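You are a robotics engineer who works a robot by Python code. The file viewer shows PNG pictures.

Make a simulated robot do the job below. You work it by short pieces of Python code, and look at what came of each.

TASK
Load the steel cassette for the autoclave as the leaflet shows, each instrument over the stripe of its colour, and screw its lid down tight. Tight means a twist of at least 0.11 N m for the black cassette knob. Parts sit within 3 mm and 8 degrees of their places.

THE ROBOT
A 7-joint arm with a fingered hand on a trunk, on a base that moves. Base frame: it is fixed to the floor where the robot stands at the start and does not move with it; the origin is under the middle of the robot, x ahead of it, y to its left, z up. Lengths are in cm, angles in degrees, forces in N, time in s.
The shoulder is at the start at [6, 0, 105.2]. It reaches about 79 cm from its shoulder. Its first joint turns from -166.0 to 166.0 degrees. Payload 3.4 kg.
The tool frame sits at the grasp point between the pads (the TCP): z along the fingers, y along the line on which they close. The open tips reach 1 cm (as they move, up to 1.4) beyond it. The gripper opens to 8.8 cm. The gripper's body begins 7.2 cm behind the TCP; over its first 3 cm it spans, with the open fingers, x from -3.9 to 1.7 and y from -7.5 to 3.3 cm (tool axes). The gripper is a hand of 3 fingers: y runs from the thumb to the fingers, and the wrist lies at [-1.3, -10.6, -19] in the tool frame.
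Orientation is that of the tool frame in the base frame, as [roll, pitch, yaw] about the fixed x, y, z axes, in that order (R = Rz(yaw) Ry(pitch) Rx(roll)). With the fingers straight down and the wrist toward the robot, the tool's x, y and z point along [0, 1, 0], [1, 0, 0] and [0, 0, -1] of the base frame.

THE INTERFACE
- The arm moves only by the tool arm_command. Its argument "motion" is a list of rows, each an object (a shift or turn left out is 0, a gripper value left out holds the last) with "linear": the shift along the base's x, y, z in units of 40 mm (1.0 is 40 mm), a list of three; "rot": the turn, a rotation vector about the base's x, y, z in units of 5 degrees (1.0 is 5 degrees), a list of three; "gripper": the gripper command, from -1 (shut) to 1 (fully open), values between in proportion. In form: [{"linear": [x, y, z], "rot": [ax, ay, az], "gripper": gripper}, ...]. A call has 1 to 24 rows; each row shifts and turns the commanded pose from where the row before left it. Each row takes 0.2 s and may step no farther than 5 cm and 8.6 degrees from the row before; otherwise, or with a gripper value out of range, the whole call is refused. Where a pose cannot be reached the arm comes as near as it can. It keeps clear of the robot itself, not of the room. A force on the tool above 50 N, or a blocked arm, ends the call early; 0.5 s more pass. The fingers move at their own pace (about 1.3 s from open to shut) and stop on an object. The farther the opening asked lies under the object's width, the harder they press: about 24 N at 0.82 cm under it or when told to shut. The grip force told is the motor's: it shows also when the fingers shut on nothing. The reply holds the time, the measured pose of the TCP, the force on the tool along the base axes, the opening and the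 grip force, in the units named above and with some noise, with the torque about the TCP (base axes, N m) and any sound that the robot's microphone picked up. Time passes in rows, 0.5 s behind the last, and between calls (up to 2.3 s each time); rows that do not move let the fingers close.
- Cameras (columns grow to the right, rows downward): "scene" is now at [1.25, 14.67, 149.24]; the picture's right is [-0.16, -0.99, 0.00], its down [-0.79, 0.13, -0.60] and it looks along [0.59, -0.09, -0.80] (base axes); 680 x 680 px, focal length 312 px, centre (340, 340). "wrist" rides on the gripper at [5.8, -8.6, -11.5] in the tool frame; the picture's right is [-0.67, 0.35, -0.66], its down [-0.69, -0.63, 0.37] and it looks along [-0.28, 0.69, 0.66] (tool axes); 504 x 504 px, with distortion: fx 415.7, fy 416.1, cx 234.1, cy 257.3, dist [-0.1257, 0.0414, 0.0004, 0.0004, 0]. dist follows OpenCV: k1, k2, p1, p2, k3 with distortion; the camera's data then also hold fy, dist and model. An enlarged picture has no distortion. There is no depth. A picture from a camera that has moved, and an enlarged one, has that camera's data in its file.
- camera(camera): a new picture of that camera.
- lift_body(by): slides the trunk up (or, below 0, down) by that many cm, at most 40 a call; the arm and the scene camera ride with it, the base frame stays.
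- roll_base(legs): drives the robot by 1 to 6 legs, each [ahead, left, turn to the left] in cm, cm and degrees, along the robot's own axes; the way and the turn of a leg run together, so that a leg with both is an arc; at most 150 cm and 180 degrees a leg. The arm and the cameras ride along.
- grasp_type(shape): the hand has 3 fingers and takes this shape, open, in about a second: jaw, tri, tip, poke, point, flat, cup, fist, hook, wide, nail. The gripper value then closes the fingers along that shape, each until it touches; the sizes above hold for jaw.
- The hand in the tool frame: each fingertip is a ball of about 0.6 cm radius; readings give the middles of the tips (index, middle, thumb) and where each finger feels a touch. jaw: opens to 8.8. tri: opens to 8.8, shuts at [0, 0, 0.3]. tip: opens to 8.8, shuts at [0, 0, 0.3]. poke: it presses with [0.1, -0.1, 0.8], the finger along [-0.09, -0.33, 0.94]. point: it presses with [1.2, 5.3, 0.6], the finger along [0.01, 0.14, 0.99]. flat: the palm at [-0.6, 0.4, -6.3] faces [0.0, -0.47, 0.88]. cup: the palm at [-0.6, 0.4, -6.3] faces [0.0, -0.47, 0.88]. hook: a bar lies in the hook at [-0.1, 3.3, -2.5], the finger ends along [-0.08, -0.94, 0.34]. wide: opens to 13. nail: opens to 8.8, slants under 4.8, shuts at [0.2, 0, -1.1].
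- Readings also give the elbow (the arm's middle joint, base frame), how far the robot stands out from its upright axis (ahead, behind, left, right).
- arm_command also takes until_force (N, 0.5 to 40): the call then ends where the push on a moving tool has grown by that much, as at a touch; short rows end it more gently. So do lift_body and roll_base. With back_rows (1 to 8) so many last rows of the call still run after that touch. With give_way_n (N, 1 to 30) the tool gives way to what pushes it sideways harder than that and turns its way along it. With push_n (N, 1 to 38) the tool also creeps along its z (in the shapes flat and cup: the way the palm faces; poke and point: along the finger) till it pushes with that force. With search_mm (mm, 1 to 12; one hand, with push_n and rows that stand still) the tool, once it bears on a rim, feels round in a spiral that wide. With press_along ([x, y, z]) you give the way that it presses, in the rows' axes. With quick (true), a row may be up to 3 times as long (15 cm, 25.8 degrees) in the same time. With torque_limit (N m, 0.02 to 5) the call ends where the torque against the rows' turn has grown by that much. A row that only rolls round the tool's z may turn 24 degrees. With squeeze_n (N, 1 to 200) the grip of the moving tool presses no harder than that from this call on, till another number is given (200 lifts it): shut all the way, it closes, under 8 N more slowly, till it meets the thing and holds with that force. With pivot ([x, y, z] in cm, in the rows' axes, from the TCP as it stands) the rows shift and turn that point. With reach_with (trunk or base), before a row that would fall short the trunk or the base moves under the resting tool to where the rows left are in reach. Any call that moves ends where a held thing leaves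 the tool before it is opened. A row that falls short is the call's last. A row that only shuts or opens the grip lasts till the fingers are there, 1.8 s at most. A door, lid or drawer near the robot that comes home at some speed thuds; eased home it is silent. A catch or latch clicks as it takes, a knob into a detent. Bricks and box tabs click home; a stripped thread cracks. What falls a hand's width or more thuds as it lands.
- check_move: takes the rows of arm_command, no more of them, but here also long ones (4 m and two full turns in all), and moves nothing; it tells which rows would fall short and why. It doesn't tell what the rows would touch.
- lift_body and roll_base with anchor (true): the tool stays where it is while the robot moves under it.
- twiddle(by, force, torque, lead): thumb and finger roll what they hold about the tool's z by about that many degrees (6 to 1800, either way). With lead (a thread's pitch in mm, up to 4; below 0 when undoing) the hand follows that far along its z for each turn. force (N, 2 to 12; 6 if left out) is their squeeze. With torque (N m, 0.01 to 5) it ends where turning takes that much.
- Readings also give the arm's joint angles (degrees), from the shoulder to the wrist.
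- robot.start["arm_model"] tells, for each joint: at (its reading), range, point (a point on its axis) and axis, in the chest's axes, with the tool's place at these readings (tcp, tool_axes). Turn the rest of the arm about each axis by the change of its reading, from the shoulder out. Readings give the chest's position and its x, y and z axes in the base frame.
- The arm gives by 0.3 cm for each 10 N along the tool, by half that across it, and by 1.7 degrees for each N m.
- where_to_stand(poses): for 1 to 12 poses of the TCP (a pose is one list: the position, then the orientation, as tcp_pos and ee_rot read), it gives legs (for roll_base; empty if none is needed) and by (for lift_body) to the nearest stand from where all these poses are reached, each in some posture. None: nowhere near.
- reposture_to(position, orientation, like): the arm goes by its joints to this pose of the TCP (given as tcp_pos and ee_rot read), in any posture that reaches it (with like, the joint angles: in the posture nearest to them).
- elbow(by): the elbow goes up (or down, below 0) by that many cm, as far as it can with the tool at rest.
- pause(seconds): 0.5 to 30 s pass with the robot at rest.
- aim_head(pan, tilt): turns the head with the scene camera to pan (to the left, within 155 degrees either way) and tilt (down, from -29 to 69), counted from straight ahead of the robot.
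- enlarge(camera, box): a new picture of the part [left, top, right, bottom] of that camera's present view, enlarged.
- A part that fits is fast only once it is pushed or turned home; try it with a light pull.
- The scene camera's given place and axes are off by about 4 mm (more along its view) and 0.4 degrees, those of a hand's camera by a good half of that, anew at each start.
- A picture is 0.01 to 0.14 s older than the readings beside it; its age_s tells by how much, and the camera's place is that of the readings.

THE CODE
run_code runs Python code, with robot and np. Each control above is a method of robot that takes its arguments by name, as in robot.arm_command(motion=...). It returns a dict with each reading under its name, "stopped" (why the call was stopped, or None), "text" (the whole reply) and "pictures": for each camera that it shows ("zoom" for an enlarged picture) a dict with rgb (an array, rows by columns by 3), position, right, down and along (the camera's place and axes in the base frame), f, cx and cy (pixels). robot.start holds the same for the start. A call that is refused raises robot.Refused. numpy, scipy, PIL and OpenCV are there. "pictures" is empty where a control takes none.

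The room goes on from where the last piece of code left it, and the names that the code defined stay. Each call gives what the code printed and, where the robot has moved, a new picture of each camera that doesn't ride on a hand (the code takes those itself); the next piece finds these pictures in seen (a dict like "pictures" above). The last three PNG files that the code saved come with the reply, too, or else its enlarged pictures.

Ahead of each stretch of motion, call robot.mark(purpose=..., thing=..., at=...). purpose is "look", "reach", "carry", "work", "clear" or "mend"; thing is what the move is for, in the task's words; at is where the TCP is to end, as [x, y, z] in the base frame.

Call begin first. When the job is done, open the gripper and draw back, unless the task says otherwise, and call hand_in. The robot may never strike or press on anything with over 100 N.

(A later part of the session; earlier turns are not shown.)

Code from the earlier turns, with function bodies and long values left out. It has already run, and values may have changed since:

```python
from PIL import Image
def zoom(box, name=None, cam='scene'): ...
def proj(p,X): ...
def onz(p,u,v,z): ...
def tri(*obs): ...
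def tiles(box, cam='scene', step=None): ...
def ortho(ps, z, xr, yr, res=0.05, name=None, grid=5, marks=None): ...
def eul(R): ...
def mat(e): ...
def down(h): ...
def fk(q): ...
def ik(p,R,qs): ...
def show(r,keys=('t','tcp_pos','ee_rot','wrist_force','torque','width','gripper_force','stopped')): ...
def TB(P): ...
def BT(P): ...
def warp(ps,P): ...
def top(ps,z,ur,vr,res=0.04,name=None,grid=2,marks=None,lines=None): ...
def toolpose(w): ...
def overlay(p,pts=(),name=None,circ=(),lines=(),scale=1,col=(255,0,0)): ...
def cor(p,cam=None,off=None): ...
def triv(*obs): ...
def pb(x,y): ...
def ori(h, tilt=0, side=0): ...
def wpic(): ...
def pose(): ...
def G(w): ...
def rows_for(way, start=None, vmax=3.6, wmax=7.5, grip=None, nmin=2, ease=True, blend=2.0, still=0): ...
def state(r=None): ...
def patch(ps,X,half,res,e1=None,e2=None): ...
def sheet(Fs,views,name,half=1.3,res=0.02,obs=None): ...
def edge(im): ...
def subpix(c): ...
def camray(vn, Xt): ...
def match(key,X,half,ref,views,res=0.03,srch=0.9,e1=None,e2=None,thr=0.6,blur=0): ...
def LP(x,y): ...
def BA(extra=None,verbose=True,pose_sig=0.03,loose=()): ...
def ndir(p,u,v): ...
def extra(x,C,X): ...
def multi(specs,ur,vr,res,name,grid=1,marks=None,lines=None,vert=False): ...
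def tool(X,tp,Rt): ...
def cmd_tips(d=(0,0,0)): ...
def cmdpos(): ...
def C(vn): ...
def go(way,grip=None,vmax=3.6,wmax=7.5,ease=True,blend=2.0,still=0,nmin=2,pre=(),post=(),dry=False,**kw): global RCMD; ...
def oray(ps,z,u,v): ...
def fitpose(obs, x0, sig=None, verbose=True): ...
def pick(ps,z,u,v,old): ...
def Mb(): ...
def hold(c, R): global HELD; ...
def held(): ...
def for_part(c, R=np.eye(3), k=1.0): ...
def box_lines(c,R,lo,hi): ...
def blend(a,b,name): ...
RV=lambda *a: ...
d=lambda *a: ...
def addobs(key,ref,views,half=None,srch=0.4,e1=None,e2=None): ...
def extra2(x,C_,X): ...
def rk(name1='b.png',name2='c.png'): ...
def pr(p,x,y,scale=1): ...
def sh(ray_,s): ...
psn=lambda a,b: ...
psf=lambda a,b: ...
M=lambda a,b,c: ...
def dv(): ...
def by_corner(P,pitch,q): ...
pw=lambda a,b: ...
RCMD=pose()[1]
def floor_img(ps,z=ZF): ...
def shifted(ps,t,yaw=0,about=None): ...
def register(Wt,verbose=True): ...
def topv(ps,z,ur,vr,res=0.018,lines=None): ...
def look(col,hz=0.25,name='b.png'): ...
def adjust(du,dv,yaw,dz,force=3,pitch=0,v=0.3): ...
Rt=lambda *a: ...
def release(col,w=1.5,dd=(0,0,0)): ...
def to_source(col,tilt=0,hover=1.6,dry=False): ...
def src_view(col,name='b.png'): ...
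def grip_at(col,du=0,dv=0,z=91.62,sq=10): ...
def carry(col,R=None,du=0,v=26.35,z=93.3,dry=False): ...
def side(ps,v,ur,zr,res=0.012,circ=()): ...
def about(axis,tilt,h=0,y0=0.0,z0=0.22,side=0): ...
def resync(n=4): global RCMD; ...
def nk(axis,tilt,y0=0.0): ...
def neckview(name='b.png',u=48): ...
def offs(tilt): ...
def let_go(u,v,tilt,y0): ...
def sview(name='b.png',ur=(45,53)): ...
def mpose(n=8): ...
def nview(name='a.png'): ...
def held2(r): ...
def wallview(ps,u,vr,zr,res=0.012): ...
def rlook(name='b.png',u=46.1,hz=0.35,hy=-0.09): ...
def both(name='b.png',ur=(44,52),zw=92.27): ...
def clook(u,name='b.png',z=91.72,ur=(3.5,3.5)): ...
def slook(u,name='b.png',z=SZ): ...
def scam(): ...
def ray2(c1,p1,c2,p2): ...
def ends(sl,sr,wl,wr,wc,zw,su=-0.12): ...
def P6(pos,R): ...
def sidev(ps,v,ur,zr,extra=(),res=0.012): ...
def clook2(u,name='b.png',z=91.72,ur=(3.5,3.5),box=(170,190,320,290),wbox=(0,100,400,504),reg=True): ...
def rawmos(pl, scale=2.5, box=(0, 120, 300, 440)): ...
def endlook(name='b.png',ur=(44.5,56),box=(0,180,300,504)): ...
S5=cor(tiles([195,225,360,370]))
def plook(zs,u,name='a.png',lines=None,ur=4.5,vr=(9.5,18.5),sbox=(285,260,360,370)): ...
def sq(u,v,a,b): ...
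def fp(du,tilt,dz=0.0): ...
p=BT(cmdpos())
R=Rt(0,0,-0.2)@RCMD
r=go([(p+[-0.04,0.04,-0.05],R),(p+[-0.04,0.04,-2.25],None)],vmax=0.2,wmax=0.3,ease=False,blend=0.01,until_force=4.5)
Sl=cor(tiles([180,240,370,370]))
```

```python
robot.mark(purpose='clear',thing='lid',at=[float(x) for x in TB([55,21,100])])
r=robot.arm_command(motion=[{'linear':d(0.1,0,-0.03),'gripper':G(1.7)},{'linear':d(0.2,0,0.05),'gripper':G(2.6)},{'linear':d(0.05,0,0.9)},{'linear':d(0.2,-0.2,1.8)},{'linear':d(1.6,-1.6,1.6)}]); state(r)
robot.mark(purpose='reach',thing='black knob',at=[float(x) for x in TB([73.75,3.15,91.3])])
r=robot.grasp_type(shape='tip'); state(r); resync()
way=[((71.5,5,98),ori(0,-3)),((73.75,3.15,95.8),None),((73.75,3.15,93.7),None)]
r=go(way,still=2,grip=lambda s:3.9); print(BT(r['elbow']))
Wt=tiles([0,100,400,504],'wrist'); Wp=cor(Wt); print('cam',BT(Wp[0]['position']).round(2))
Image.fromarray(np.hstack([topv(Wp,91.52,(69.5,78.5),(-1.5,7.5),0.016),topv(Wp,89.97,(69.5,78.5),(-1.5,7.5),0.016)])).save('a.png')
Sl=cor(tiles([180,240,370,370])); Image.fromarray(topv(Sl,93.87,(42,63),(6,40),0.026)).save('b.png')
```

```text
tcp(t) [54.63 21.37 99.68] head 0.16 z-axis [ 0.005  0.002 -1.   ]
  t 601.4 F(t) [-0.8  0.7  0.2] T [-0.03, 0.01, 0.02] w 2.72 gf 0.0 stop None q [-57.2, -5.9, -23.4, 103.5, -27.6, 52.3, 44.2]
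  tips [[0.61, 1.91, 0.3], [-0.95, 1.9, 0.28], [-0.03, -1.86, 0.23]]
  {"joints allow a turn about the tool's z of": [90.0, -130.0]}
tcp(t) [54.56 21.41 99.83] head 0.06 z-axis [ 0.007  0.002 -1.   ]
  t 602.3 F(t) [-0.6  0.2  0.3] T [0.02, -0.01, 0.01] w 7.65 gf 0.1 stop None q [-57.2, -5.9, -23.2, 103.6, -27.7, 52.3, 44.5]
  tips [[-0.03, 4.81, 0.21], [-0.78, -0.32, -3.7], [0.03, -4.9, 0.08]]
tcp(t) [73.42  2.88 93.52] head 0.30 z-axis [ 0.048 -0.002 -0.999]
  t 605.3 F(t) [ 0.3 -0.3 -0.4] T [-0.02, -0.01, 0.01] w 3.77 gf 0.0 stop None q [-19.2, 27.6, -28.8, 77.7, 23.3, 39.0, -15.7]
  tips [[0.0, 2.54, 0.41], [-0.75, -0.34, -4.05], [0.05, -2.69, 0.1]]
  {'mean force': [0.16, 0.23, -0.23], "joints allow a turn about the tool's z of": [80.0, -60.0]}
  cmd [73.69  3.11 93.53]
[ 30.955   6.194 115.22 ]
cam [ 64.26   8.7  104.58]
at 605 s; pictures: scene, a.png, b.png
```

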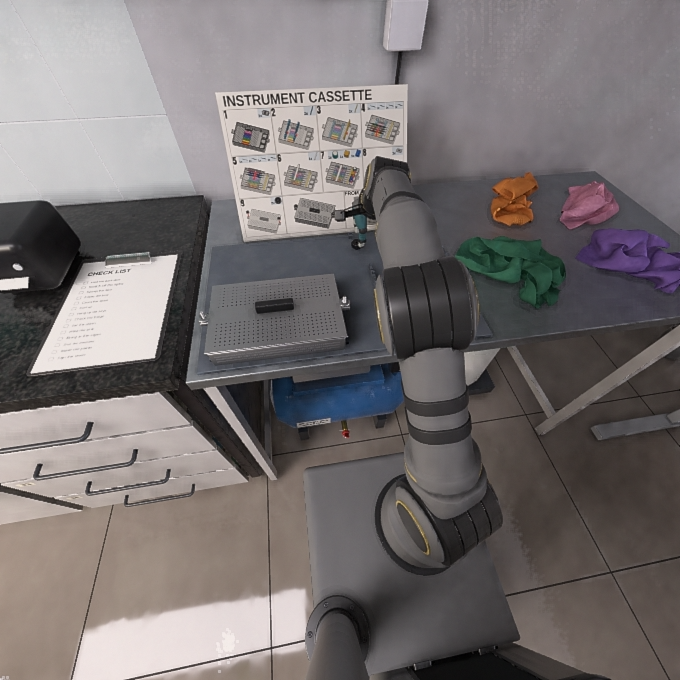

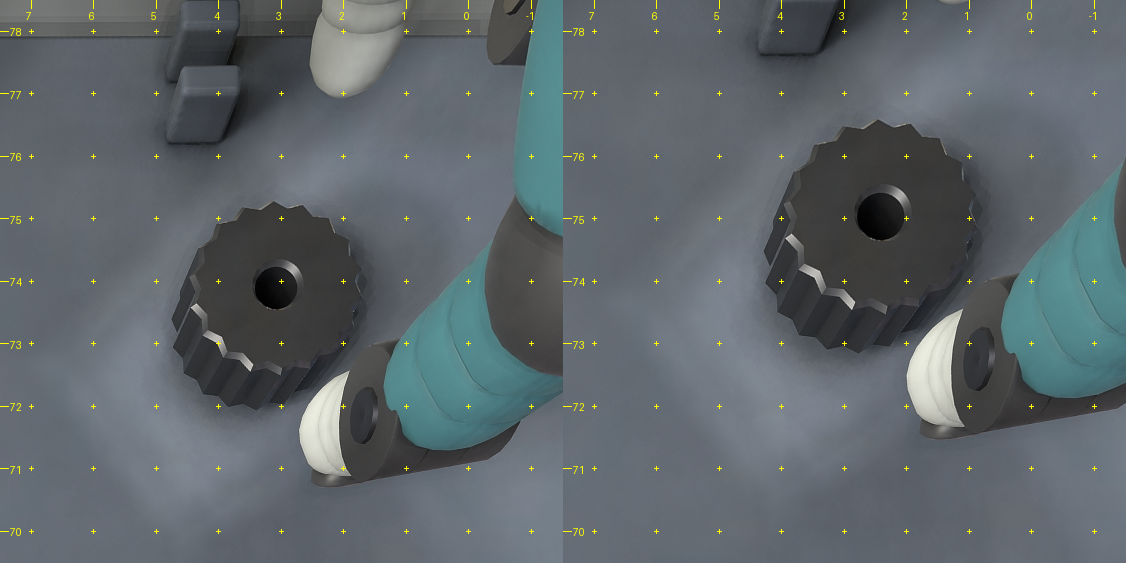

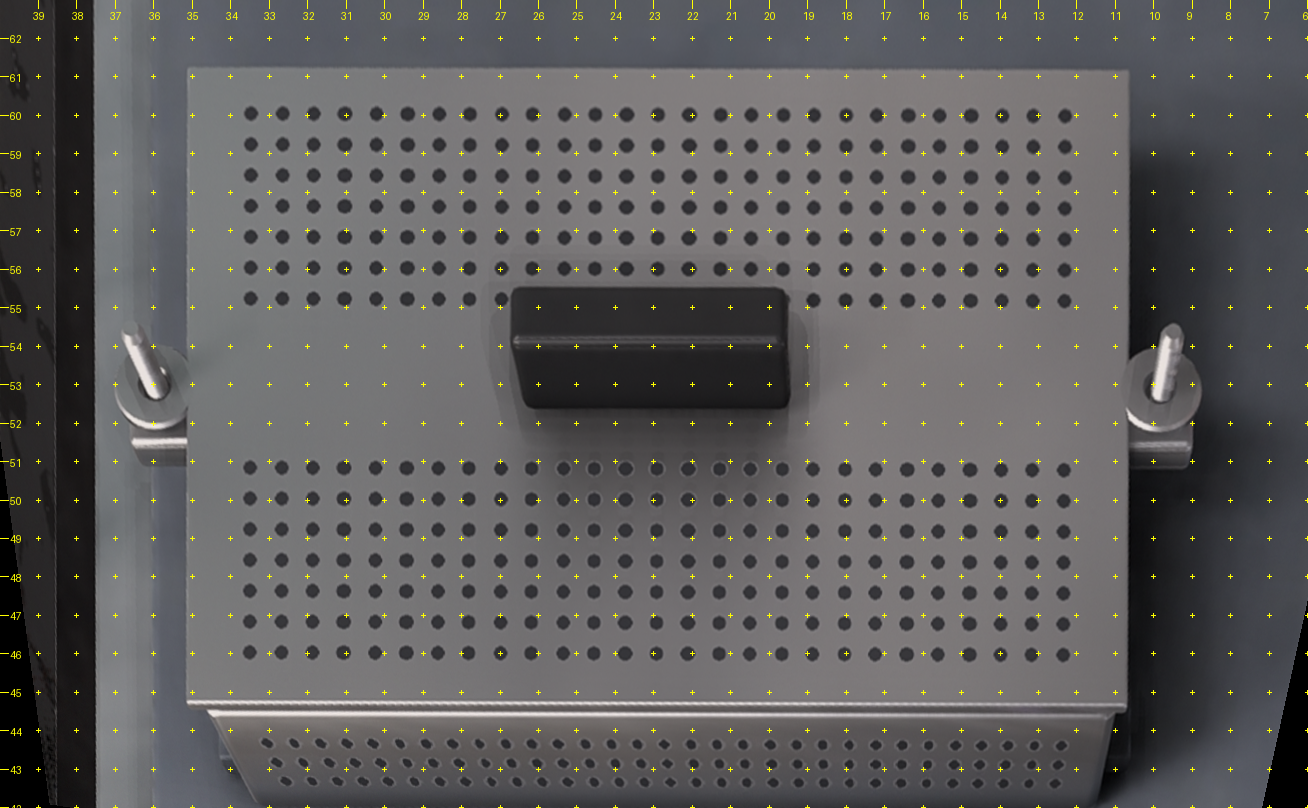

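```python
p=BT(cmdpos()); pg=p+[0.5,0.15,-2.2]
r=go([(p+[0.5,0.15,-0.6],ori(0,0)),(pg,None)],vmax=0.7,blend=0.2,still=1,until_force=3)
ok=False
if not r['stopped']:
    r=robot.arm_command(motion=[{'gripper':-1},{},{}],squeeze_n=8); state(r)
    ok=held2(r) and r['gripper_force']>5
print(ok)
Wt=tiles([60,180,330,450],'wrist'); Wp=cor(Wt); print('cam',BT(Wp[0]['position']).round(2))
Image.fromarray(np.hstack([topv(Wp,91.52,(70.5,77.5),(-0.5,6.5),0.012)])).save('a.png'); KA0=Wt
```

```text
tcp(t) [74.07  3.11 91.33] head 0.35 z-axis [-0.004  0.007 -1.   ]
  t 606.9 F(t) [-0.   0.4  0.3] T [-0.01, -0.04, 0.0] w 3.77 gf 0.0 stop None q [-17.5, 32.3, -27.7, 73.7, 24.3, 41.6, -15.3]
  tips [[0.0, 2.54, 0.41], [-0.75, -0.34, -4.05], [0.05, -2.69, 0.1]]
  {"joints allow a turn about the tool's z of": [70.0, -60.0]}
  cmd [74.18  3.26 91.35]
tcp(t) [74.06  3.1  91.35] head 0.34 z-axis [-0.004  0.006 -1.   ]
  t 608.5 F(t) [-0.3  0.3 -0.7] T [0.01, 0.0, 0.0] w 1.73 gf 8.1 stop None q [-17.5, 32.2, -27.7, 73.7, 24.3, 41.6, -15.3]
  tips [[0.01, 1.42, 0.43], [-0.69, -0.38, -4.45], [-0.08, -1.89, 0.25]]
  {'mean force': [0.1, -0.09, 0.2], 'touch': [[-0.07, 1.05, 0.39], None, [0.03, -1.49, 0.38]], "joints allow a turn about the tool's z of": [70.0, -60.0]}
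True
cam [ 65.48   8.82 102.92]
at 609 s; pictures: scene, a.png
```

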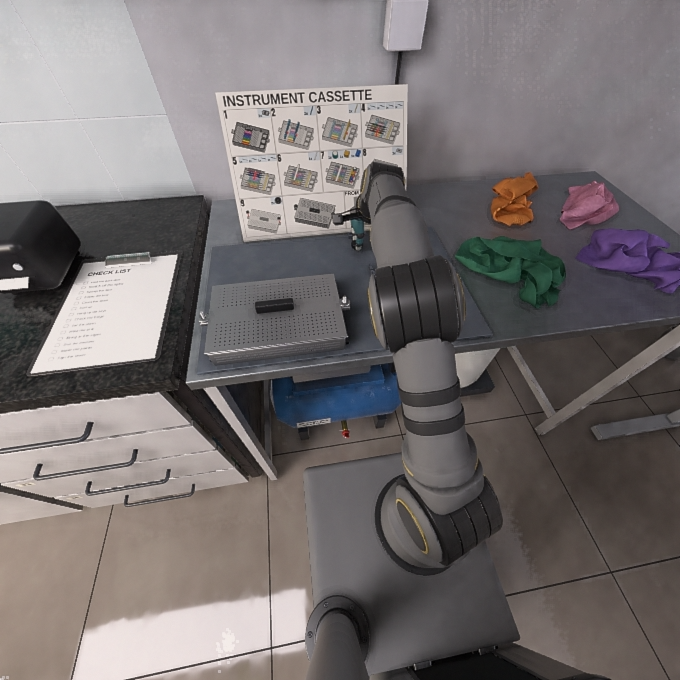

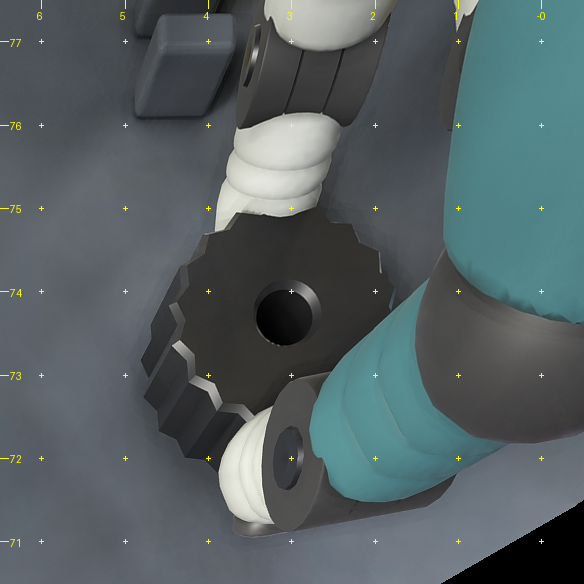

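```python
robot.mark(purpose='carry',thing='black knob',at=[float(x) for x in TB([52.9,35.9,96.5])])
p=BT(cmdpos())
way=[(p+[-0.1,0.1,2.5],None),((70.5,8,98.5),None),((54.5,33.8,99.0),ori(0,0)),((53.05,36.08,98.6),None),((53.05,36.08,97.5),None)]
r=go(way,still=2); print(BT(r['elbow']))
def klook(u,v,zs,name='a.png',sbox=(165,270,275,370)):
    Wt=tiles([60,180,330,450],'wrist'); Wp=cor(Wt); print('  cam',BT(Wp[0]['position']).round(2)); Sp=cor(tiles(list(sbox)))
    Image.fromarray(np.vstack([np.hstack([topv(q,z,(u-3.5,u+3.5),(v-3.5,v+3.5),0.012) for q in (Sp,Wp)]) for z in zs])).save(name); return Wp,Sp
Wp,Sp=klook(52.7,35.9,(97.6,93.87))
```

```text
tcp(t) [53.11 36.31 97.36] head 0.30 z-axis [-0.002  0.004 -1.   ]
  t 612.0 F(t) [-0.2  0.5  0.1] T [-0.02, 0.01, 0.0] w 1.87 gf 8.4 stop None q [-76.4, 16.5, -30.9, 84.4, -21.5, 57.1, 55.8]
  tips [[0.01, 1.42, 0.43], [-0.83, -0.24, -5.01], [-0.08, -1.89, 0.25]]
  {'mean force': [0.24, 0.42, -0.72], 'touch': [[0.02, 1.1, 0.4], None, [0.05, -1.51, 0.22]], "joints allow a turn about the tool's z of": [60.0, -130.0]}
  cmd [53.03 36.11 97.45]
[ 20.486  12.478 117.9  ]
  cam [ 44.51  42.06 108.9 ]
at 612 s; pictures: scene, a.png
```

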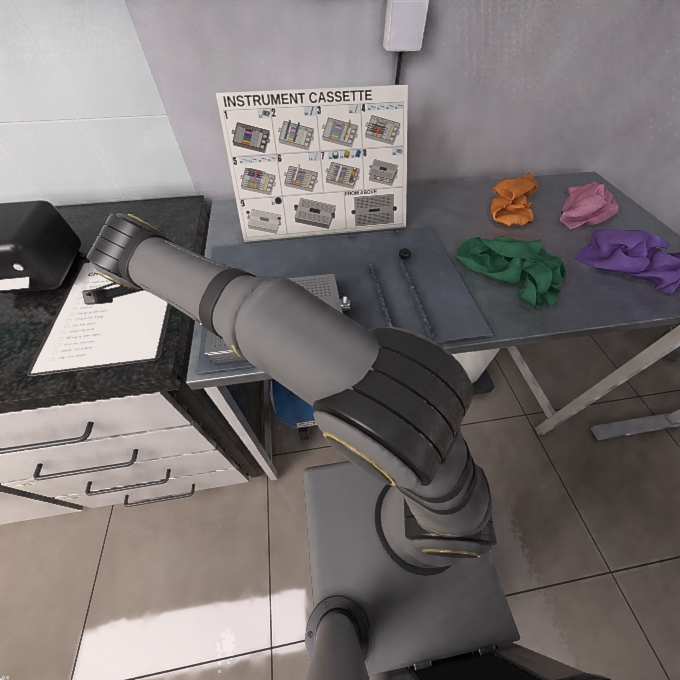

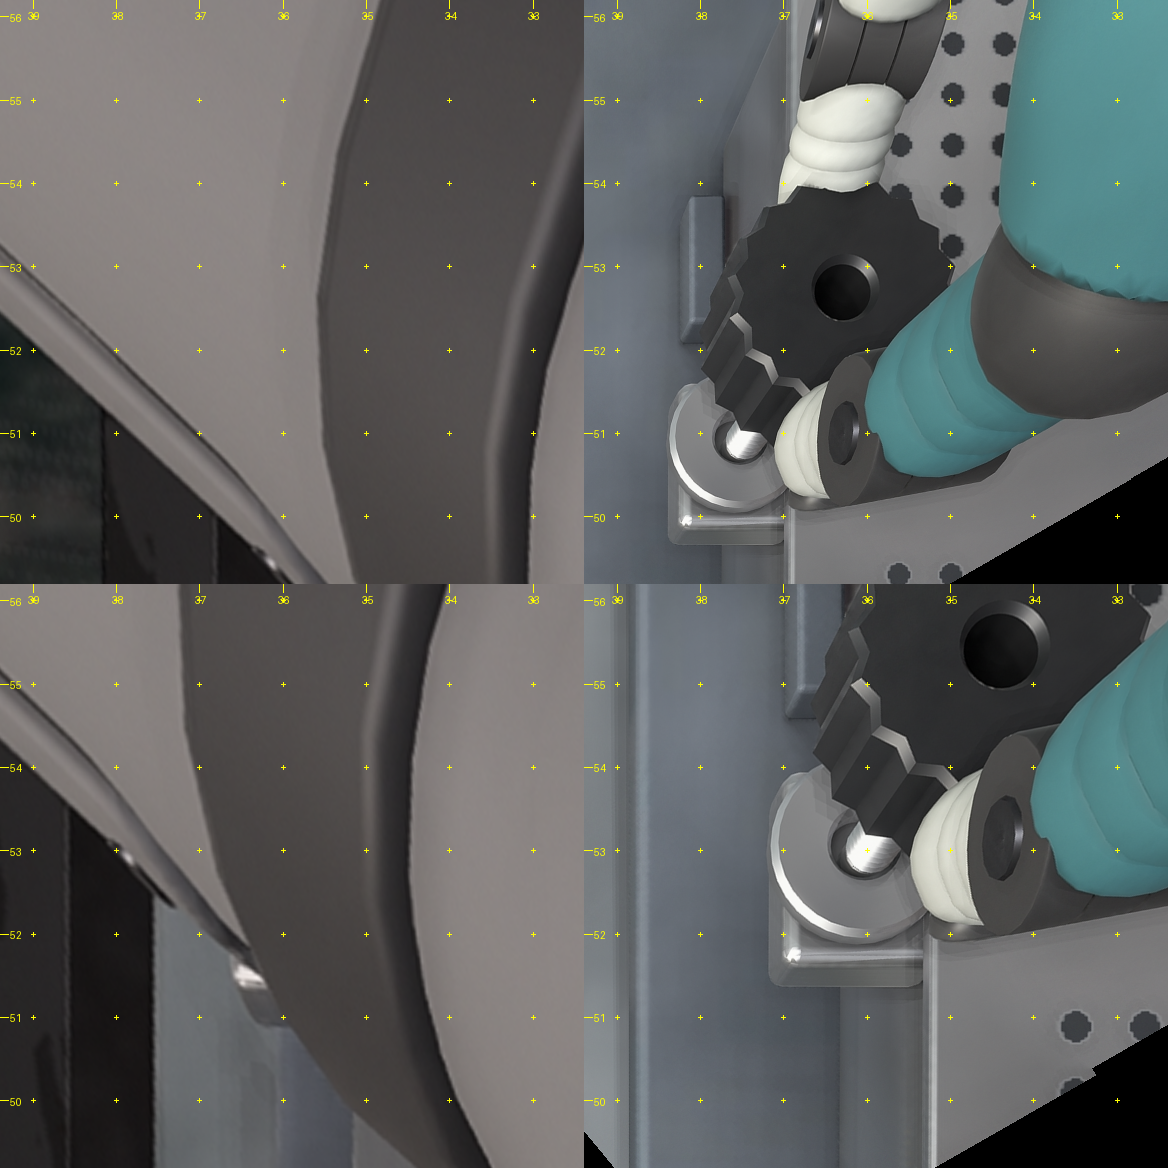

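```python
p=BT(cmdpos())
r=go([(p+[0.12,-0.27,-0.2],None),(p+[0.12,-0.27,-2.1],None)],vmax=0.15,ease=False,blend=0.03,until_force=2.5)
if r['stopped']: resync()
Wp,Sp=klook(52.7,35.9,(BT(pose()[0])[2]+0.17,93.87))
```

```text
tcp(t) [53.25 35.95 96.22] head 0.37 z-axis [-0.002  0.003 -1.   ]
  t 615.0 F(t) [-0.4  1.2  1. ] T [0.01, -0.02, 0.01] w 1.91 gf 7.6 stop stopped in row 13: the force on the tool changed by as much as was asked; the commanded pose now lies on the row's line, as far along as the tool got q [-76.3, 15.9, -31.0, 87.3, -22.2, 54.8, 56.7]
  tips [[0.01, 1.42, 0.43], [-0.83, -0.24, -5.01], [0.11, -1.91, 0.24]]
  {'touch': [[-0.01, 1.1, 0.45], None, [0.08, -1.49, 0.21]], "joints allow a turn about the tool's z of": [70.0, -140.0], 'stopped in row 13': "the force on the tool changed by as much as was asked; the commanded pose now lies on the row's line, as far along as the tool got"}
  cmd [53.16 35.82 96.22]
  cam [ 44.65  41.71 107.76]
at 615 s; pictures: scene, a.png
```

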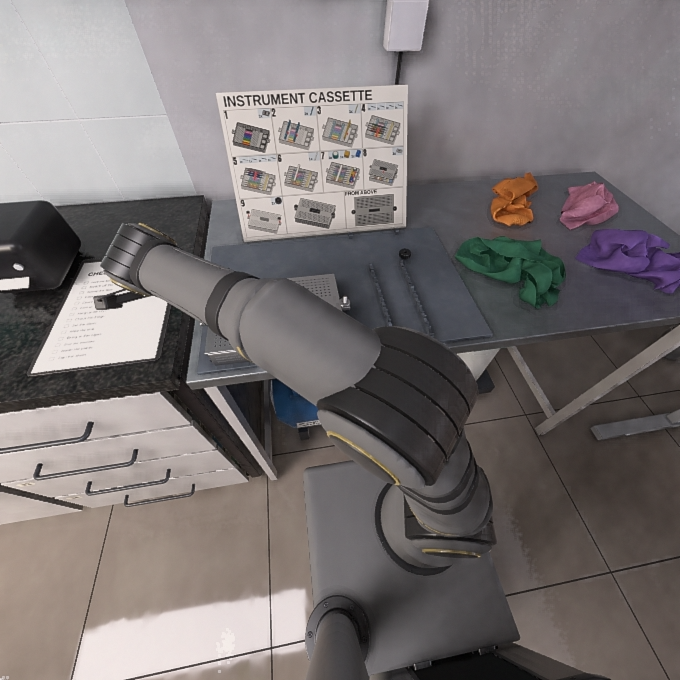

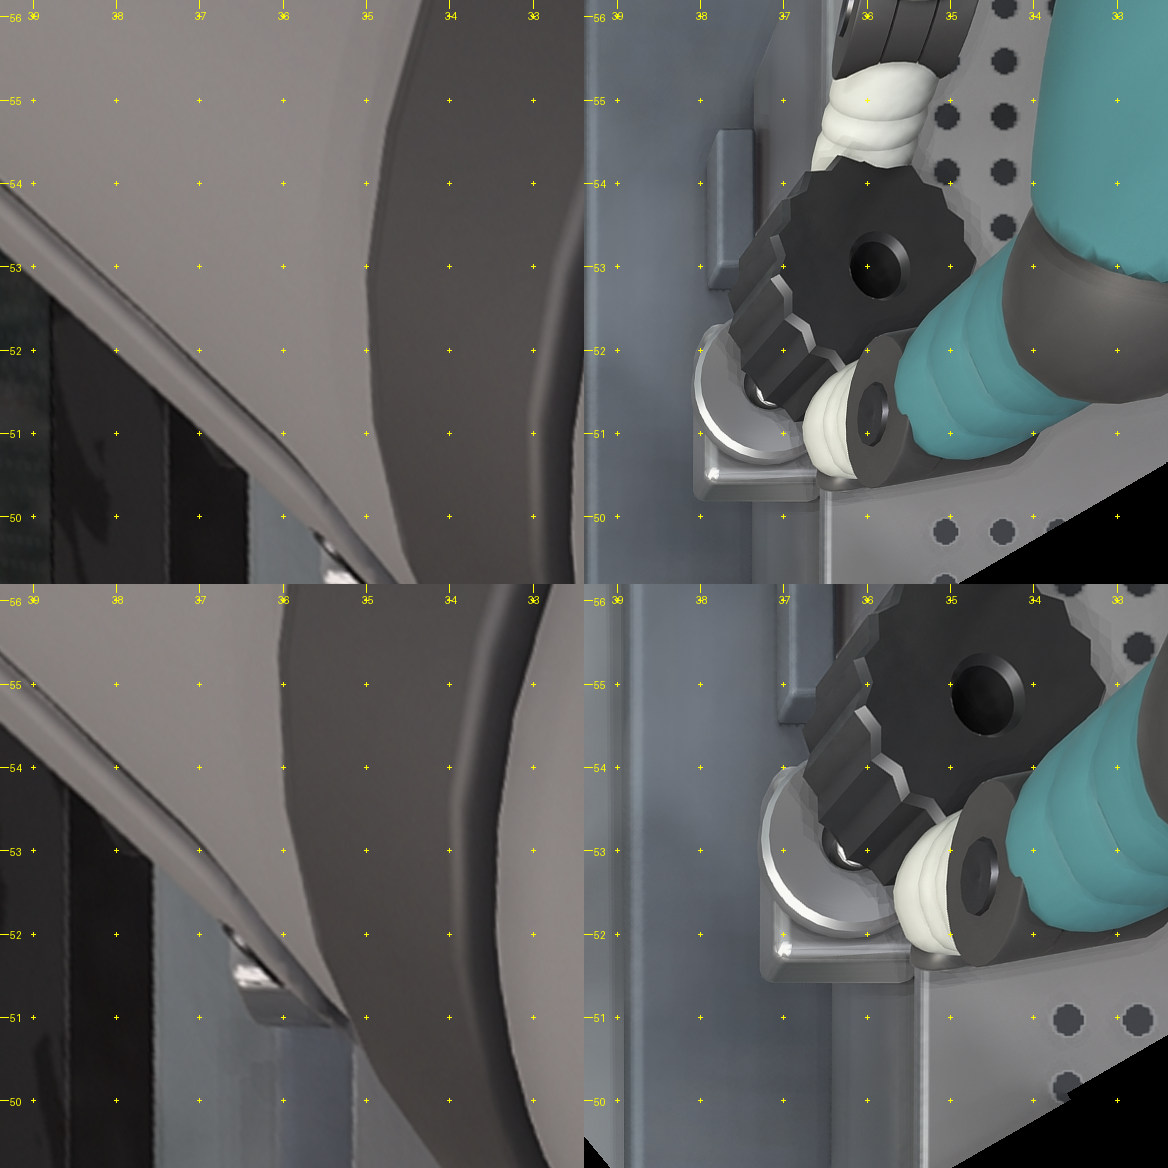

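```python
p=BT(cmdpos())
r=go([(p+[0.03,0.19,0.02],None)],vmax=0.07,ease=False)
Wp,Sp=klook(52.7,35.9,(BT(pose()[0])[2]+0.17,93.87))
```

```text
tcp(t) [53.21 35.9  96.26] head 0.32 z-axis [-0.004  0.005 -1.   ]
  t 616.1 F(t) [-0.   0.7 -0.2] T [0.04, -0.01, 0.04] w 1.91 gf 8.5 stop None q [-76.2, 16.3, -30.9, 86.7, -22.0, 55.0, 56.6]
  tips [[0.01, 1.42, 0.43], [-0.83, -0.24, -5.01], [0.11, -1.91, 0.24]]
  {'touch': [[-0.03, 1.12, 0.42], None, [-0.02, -1.51, 0.17]], "joints allow a turn about the tool's z of": [70.0, -140.0]}
  cmd [53.2  36.   96.25]
  cam [ 44.63  41.65 107.82]
at 616 s; pictures: scene, a.png
```

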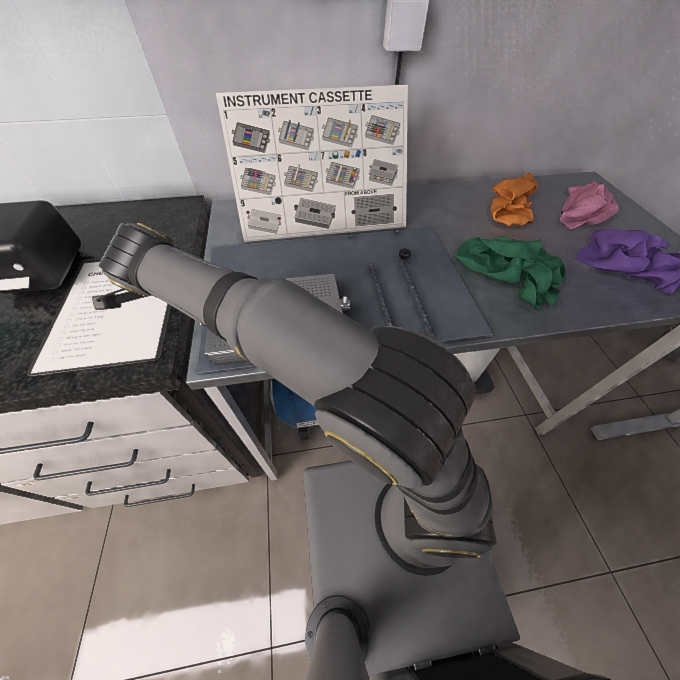

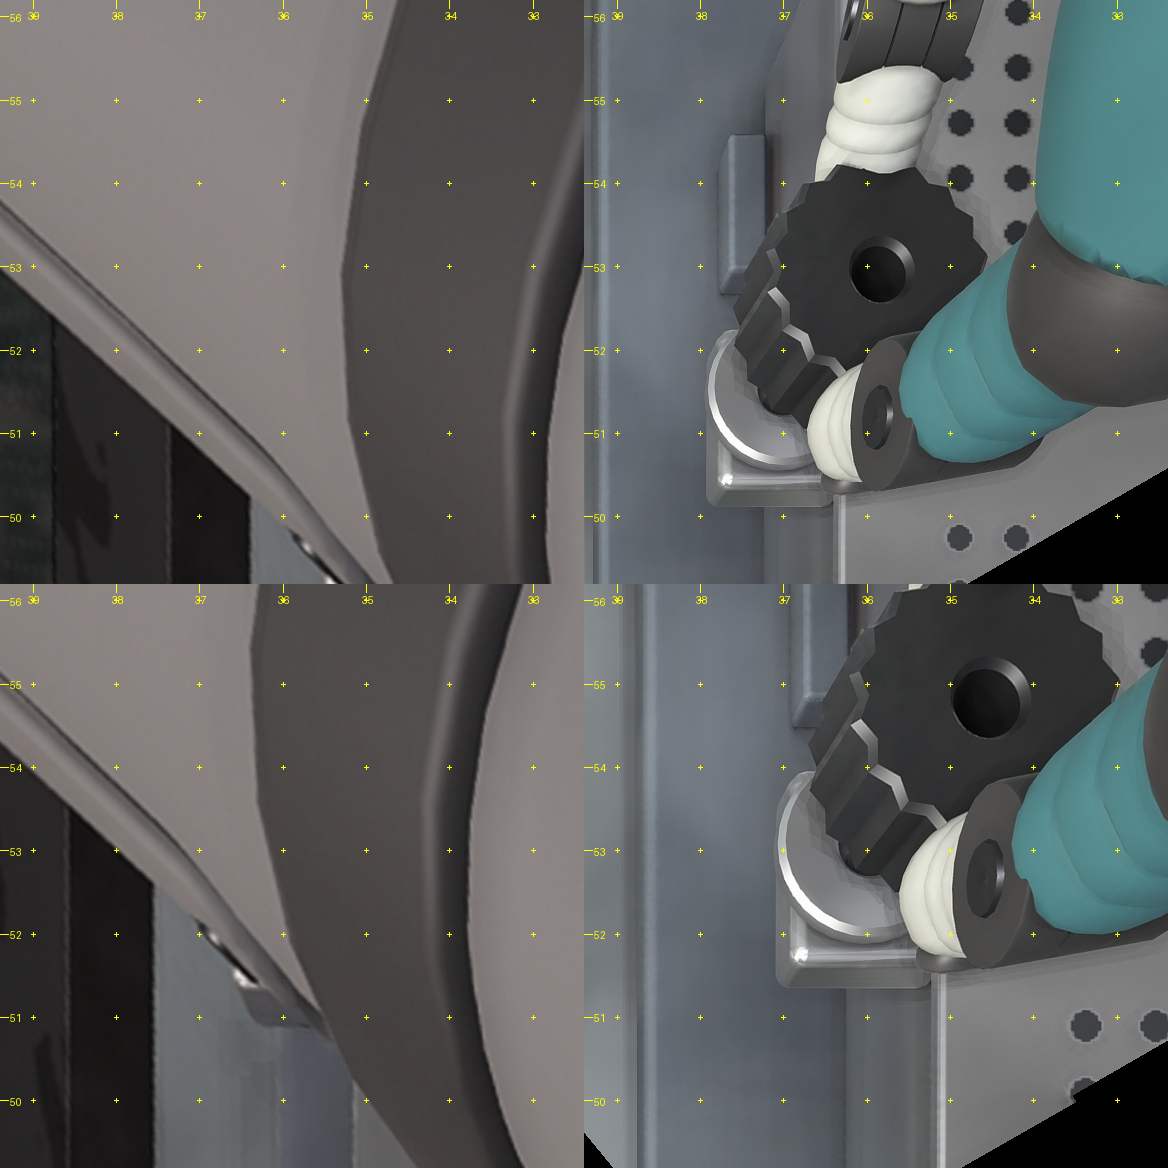

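```python
p=BT(cmdpos())
r=go([(p+[0.02,0.06,-0.03],None),(p+[0.02,0.06,-0.9],None)],vmax=0.12,ease=False,blend=0.02,until_force=3)
if r['stopped']: resync()
Wp,Sp=klook(52.7,35.9,(BT(pose()[0])[2]+0.17,93.87))
Image.fromarray(zoom([335,288,357,310])['rgb']).save('b.png')
```

```text
tcp(t) [53.19 36.02 95.62] head 0.21 z-axis [-0.003  0.002 -1.   ]
  t 618.0 F(t) [1.2 2.1 0.3] T [-0.03, 0.0, -0.02] w 1.91 gf 7.8 stop stopped in row 7: the force on the tool changed by as much as was asked; the commanded pose now lies on the row's line, as far along as the tool got q [-76.3, 16.4, -30.9, 87.6, -22.3, 54.2, 57.3]
  tips [[-0.02, 1.49, 0.36], [-0.83, -0.24, -5.01], [-0.02, -1.86, 0.19]]
  {'touch': [[-0.01, 1.1, 0.38], None, [-0.03, -1.4, 0.18]], "joints allow a turn about the tool's z of": [70.0, -140.0], 'stopped in row 7': "the force on the tool changed by as much as was asked; the commanded pose now lies on the row's line, as far along as the tool got"}
  cmd [53.23 36.06 95.69]
  cam [ 44.61  41.82 107.16]
at 618 s; pictures: scene, a.png, b.png
```

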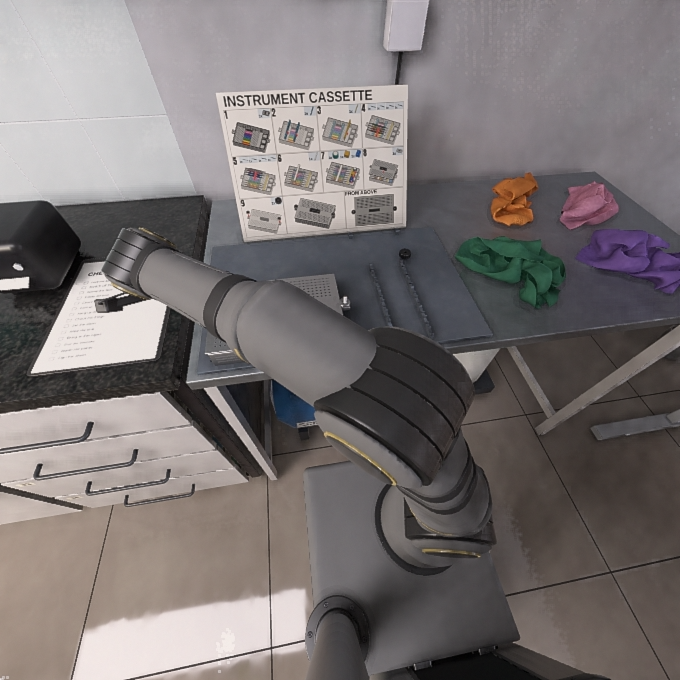

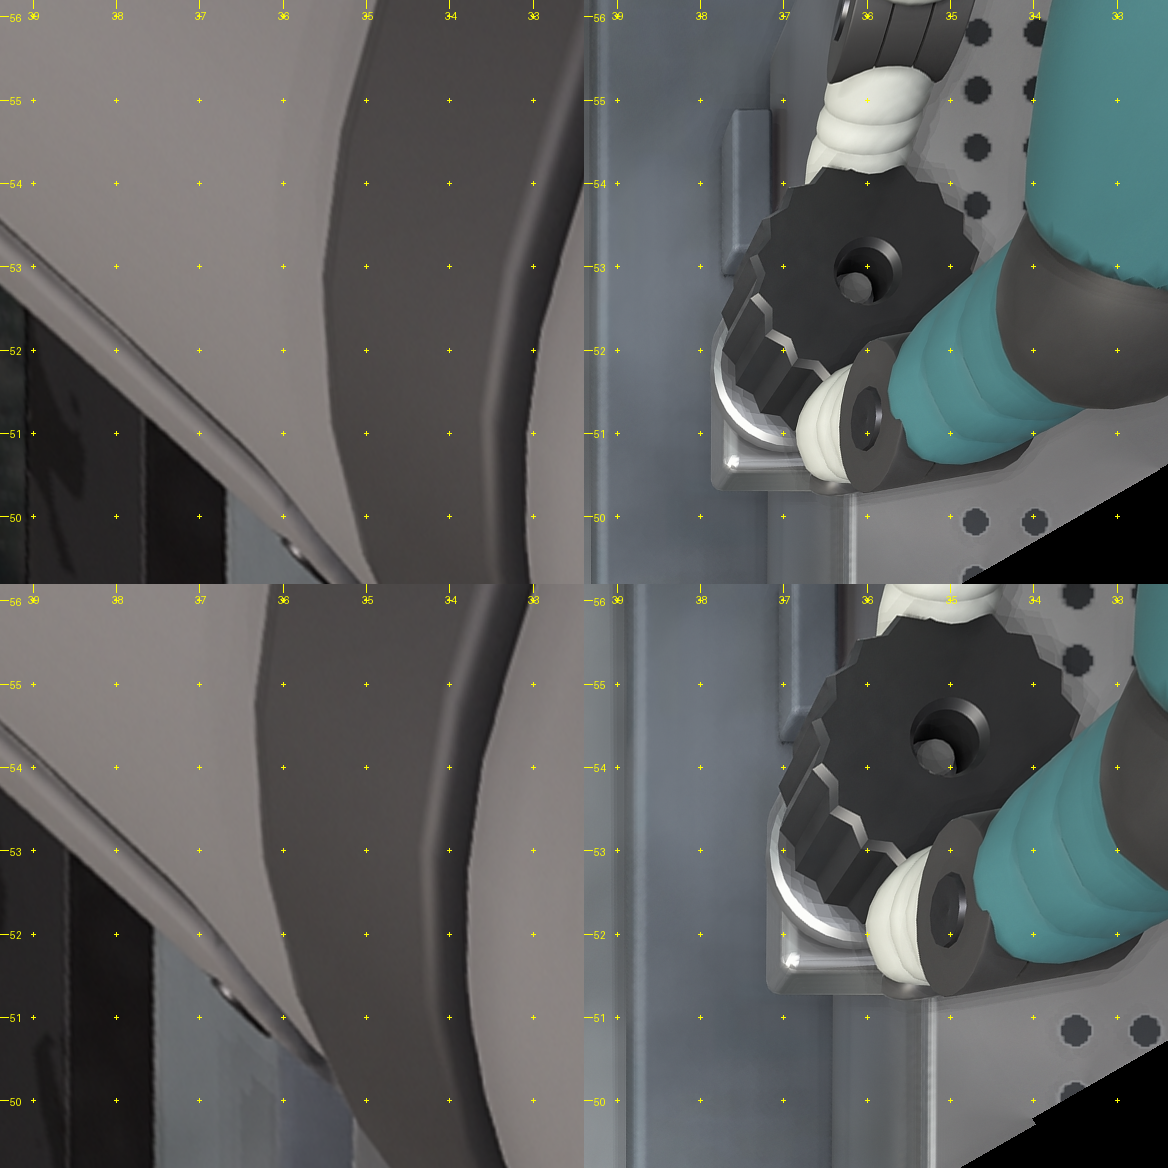

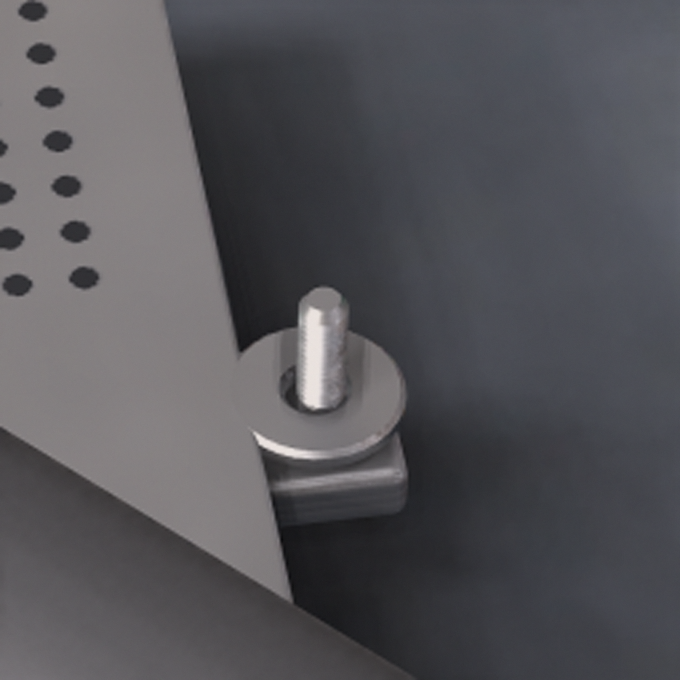

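```python
robot.mark(purpose='work',thing='black knob',at=[float(x) for x in TB([53.0,36.05,95.3])])
r=robot.arm_command(motion=[{'linear':d(0.02,0.04,0)},{},{},{}],push_n=3); state(r); print(BT(cmdpos()))
r=robot.arm_command(motion=[{'linear':d(-0.08,0,0.03),'gripper':G(2.9)},{'linear':d(-0.12,0,0),'gripper':G(3.1)}]); state(r)
Wp,Sp=klook(52.7,35.9,(95.8,),'b.png')
r=robot.twiddle(by=360,force=6,torque=0.15,lead=0.8); state(r); print(r['text'][:500])
Wp,Sp=klook(52.7,35.9,(95.8,93.87))
```

```text
tcp(t) [53.27 35.97 95.53] head 0.34 z-axis [-0.001  0.004 -1.   ]
  t 619.0 F(t) [ 1.3 -0.2  4.9] T [0.0, -0.02, 0.0] w 1.92 gf 8.2 stop None q [-76.2, 16.6, -30.8, 87.7, -22.3, 53.9, 57.4]
  tips [[0.0, 1.39, 0.4], [-0.83, -0.24, -5.01], [-0.02, -1.86, 0.19]]
  {'mean force': [1.33, 0.56, 3.17], 'touch': [[-0.02, 1.02, 0.38], None, [-0.03, -1.51, 0.18]], "joints allow a turn about the tool's z of": [70.0, -140.0]}
[53.217 36.099 95.434]
tcp(t) [52.95 36.22 95.45] head 0.25 z-axis [-0.004  0.004 -1.   ]
  t 621.6 F(t) [-0.6 -0.7  0.4] T [-0.02, -0.02, -0.01] w 3.15 gf 0.0 stop None q [-76.5, 16.4, -30.8, 88.2, -22.6, 53.9, 57.8]
  tips [[-0.01, 2.09, 0.33], [-0.79, -0.23, -3.93], [-0.03, -2.18, 0.3]]
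  {"joints allow a turn about the tool's z of": [70.0, -140.0]}
  cam [ 44.37  41.98 107.  ]
tcp(t) [52.9  36.07 95.41] head 0.29 z-axis [-0.003  0.002 -1.   ]
  t 644.5 F(t) [-1.  -0.8  0.1] T [-0.01, 0.0, 0.0] w 2.74 gf 0.1 stop None q [-76.5, 16.4, -30.8, 88.2, -22.6, 53.7, 57.9]
  tips [[0.7, 2.08, 0.33], [-0.72, -0.19, -4.21], [-0.79, -1.92, 0.26]]
  {'mean force': [-0.13, -0.23, -0.05], 'fingers rolled': 363.0, 'strokes': 10}
t: 644.5
tcp_pos: [44.29, 46.41, 95.45]
ee_rot: [-179.9, -0.2, 102.3]
wrist_force: [-0.8, -1.0, 0.1]
mean force: [-0.13, -0.23, -0.05]
torque: [-0.01, 0.0, 0.0]
width: 2.74
gripper_force: 0.1
shape: tip
fingertips: [[0.7, 2.08, 0.33], [-0.72, -0.19, -4.21], [-0.79, -1.92, 0.26]]
joint angles: [-76.5, 16.4, -30.8, 88.2, -22.6, 53.7, 57.9]
elbow: [18.05, 16.42, 118.02]
trunk travel left (down, up): [-40.9, 18.1]
robot x, y, heading: [10.11, 5.35, 11.8]
stands out: [46.4, 26.3, 40.9, 26.7]
chest po
  cam [ 44.32  41.85 106.95]
at 644 s; pictures: scene, b.png, a.png
```

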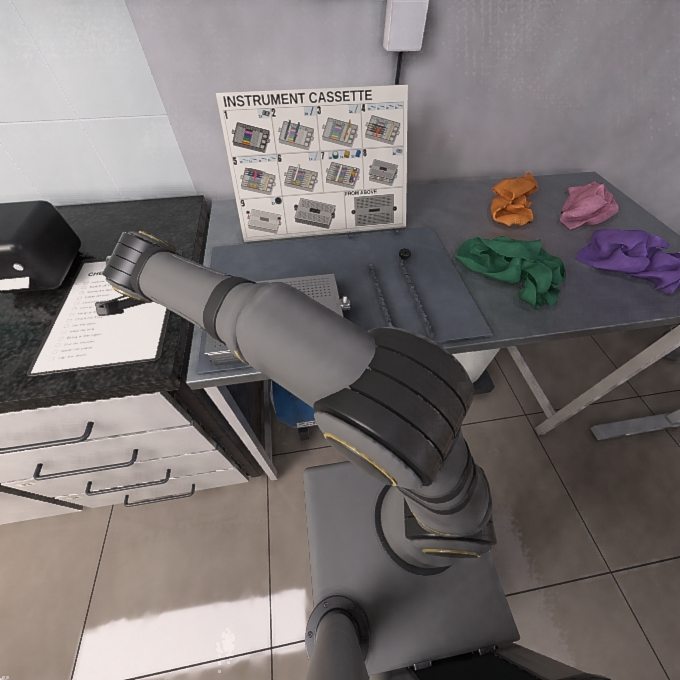

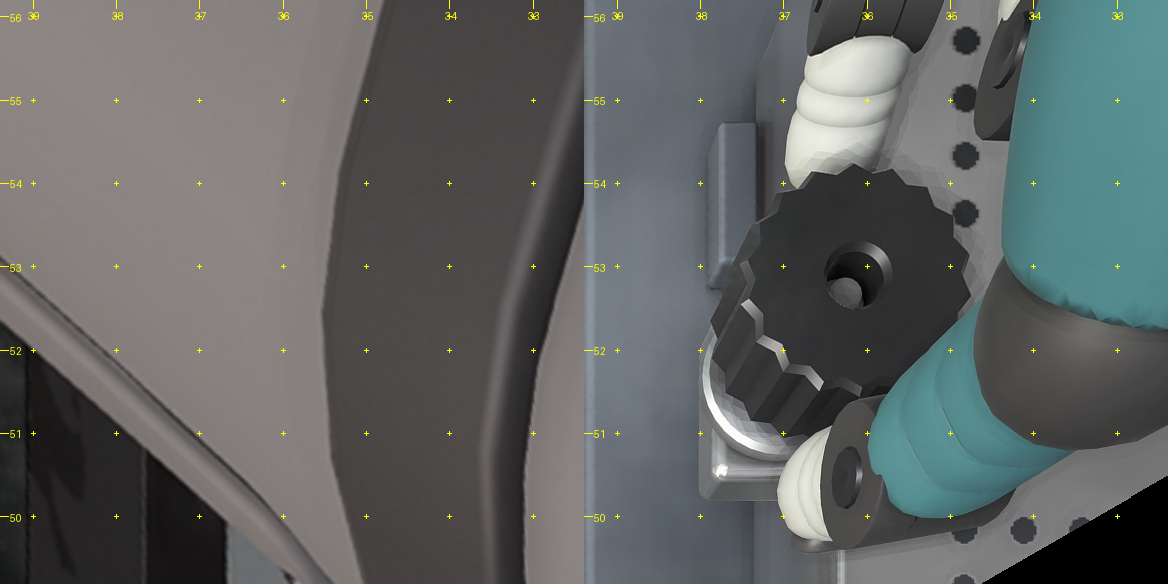

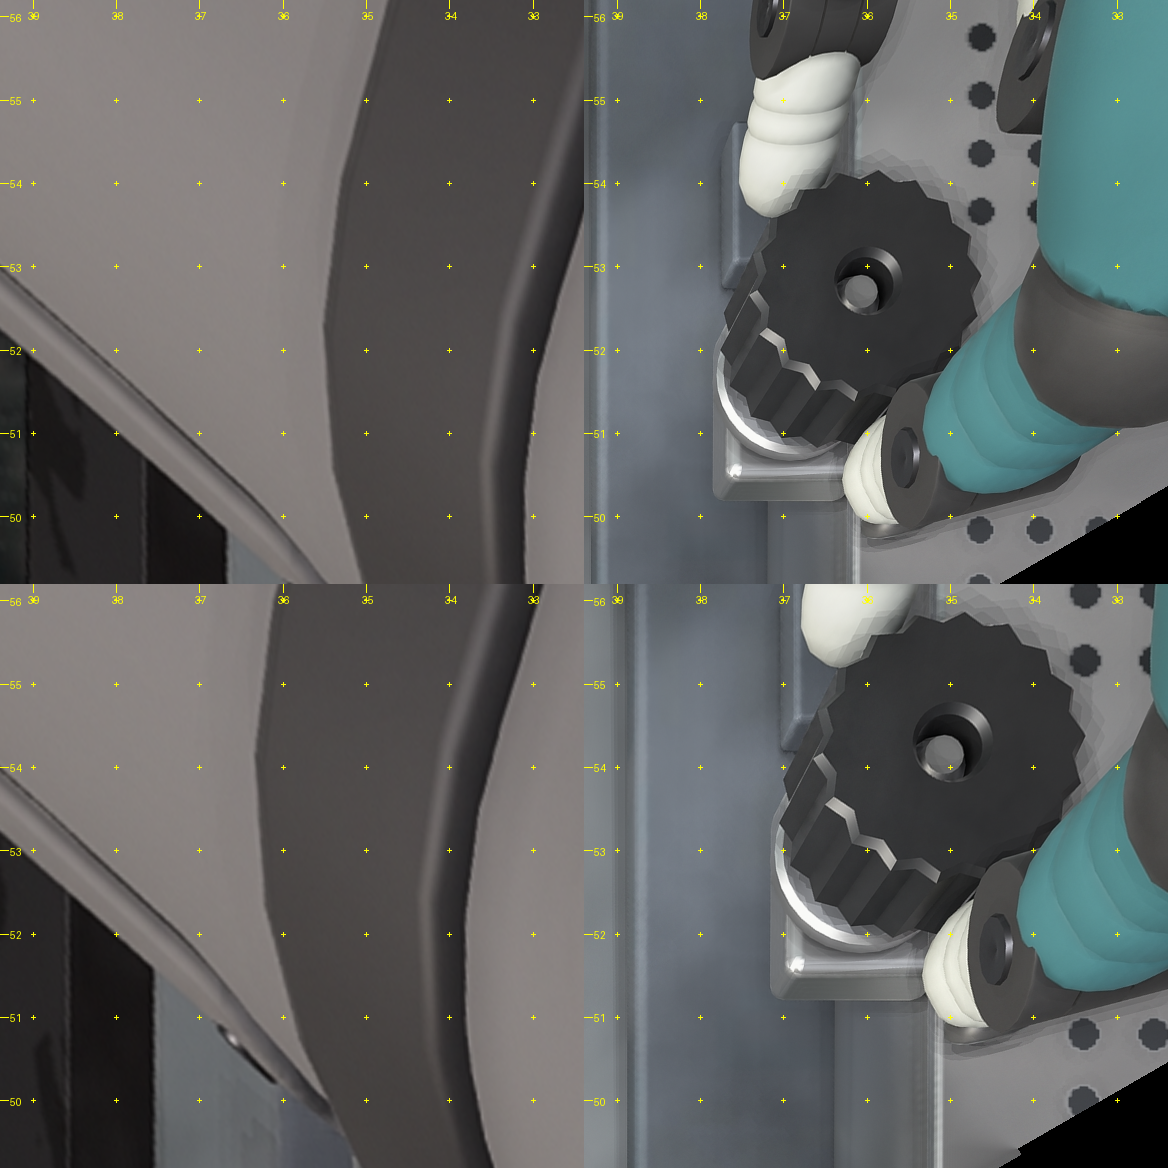

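```python
r=robot.twiddle(by=1000,force=6,torque=0.15,lead=1.0); state(r); print(r['text'][-700:])
Wp,Sp=klook(52.7,35.9,(95.6,93.87))
```

```text
tcp(t) [53.25 35.75 95.23] head 41.26 z-axis [-0.005  0.004 -1.   ]
  t 710.2 F(t) [-0.3 -0.6  1. ] T [0.02, -0.01, -0.01] w 3.07 gf 0.1 stop the twist at the wrist rose to the torque asked for q [-50.8, 9.9, -12.1, 94.7, 5.7, 38.7, -5.0]
  tips [[-0.02, 2.24, 0.29], [-0.77, -0.41, -3.97], [-0.06, -2.25, 0.29]]
  {'mean force': [1.31, -1.48, -0.28], 'fingers rolled': 689.0, 'strokes': 18}
ee_rot: [179.9, -0.3, 143.3]
wrist_force: [-0.2, -0.7, 1.0]
mean force: [1.31, -1.48, -0.28]
torque: [0.02, -0.01, -0.01]
width: 3.07
gripper_force: 0.1
shape: tip
fingertips: [[-0.02, 2.24, 0.29], [-0.77, -0.41, -3.97], [-0.06, -2.25, 0.29]]
joint angles: [-50.8, 9.9, -12.1, 94.7, 5.7, 38.7, -5.0]
elbow: [19.98, 12.82, 118.58]
trunk travel left (down, up): [-40.9, 18.1]
robot x, y, heading: [10.11, 5.35, 11.8]
stands out: [46.5, 26.3, 36.5, 26.7]
chest position: [9.9, 5.32, 93.55]
chest axes: [[0.9788, 0.2049, 0.0004], [-0.2049, 0.9788, -0.001], [-0.0006, 0.0009, 1.0]]
head pan, tilt: [-9.1, 53.4]
fingers rolled: 689.0
strokes: 18
stopped: the twist at the wrist rose to the torque asked for
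  cam [ 42.98  34.44 106.77]
at 710 s; pictures: scene, a.png
```

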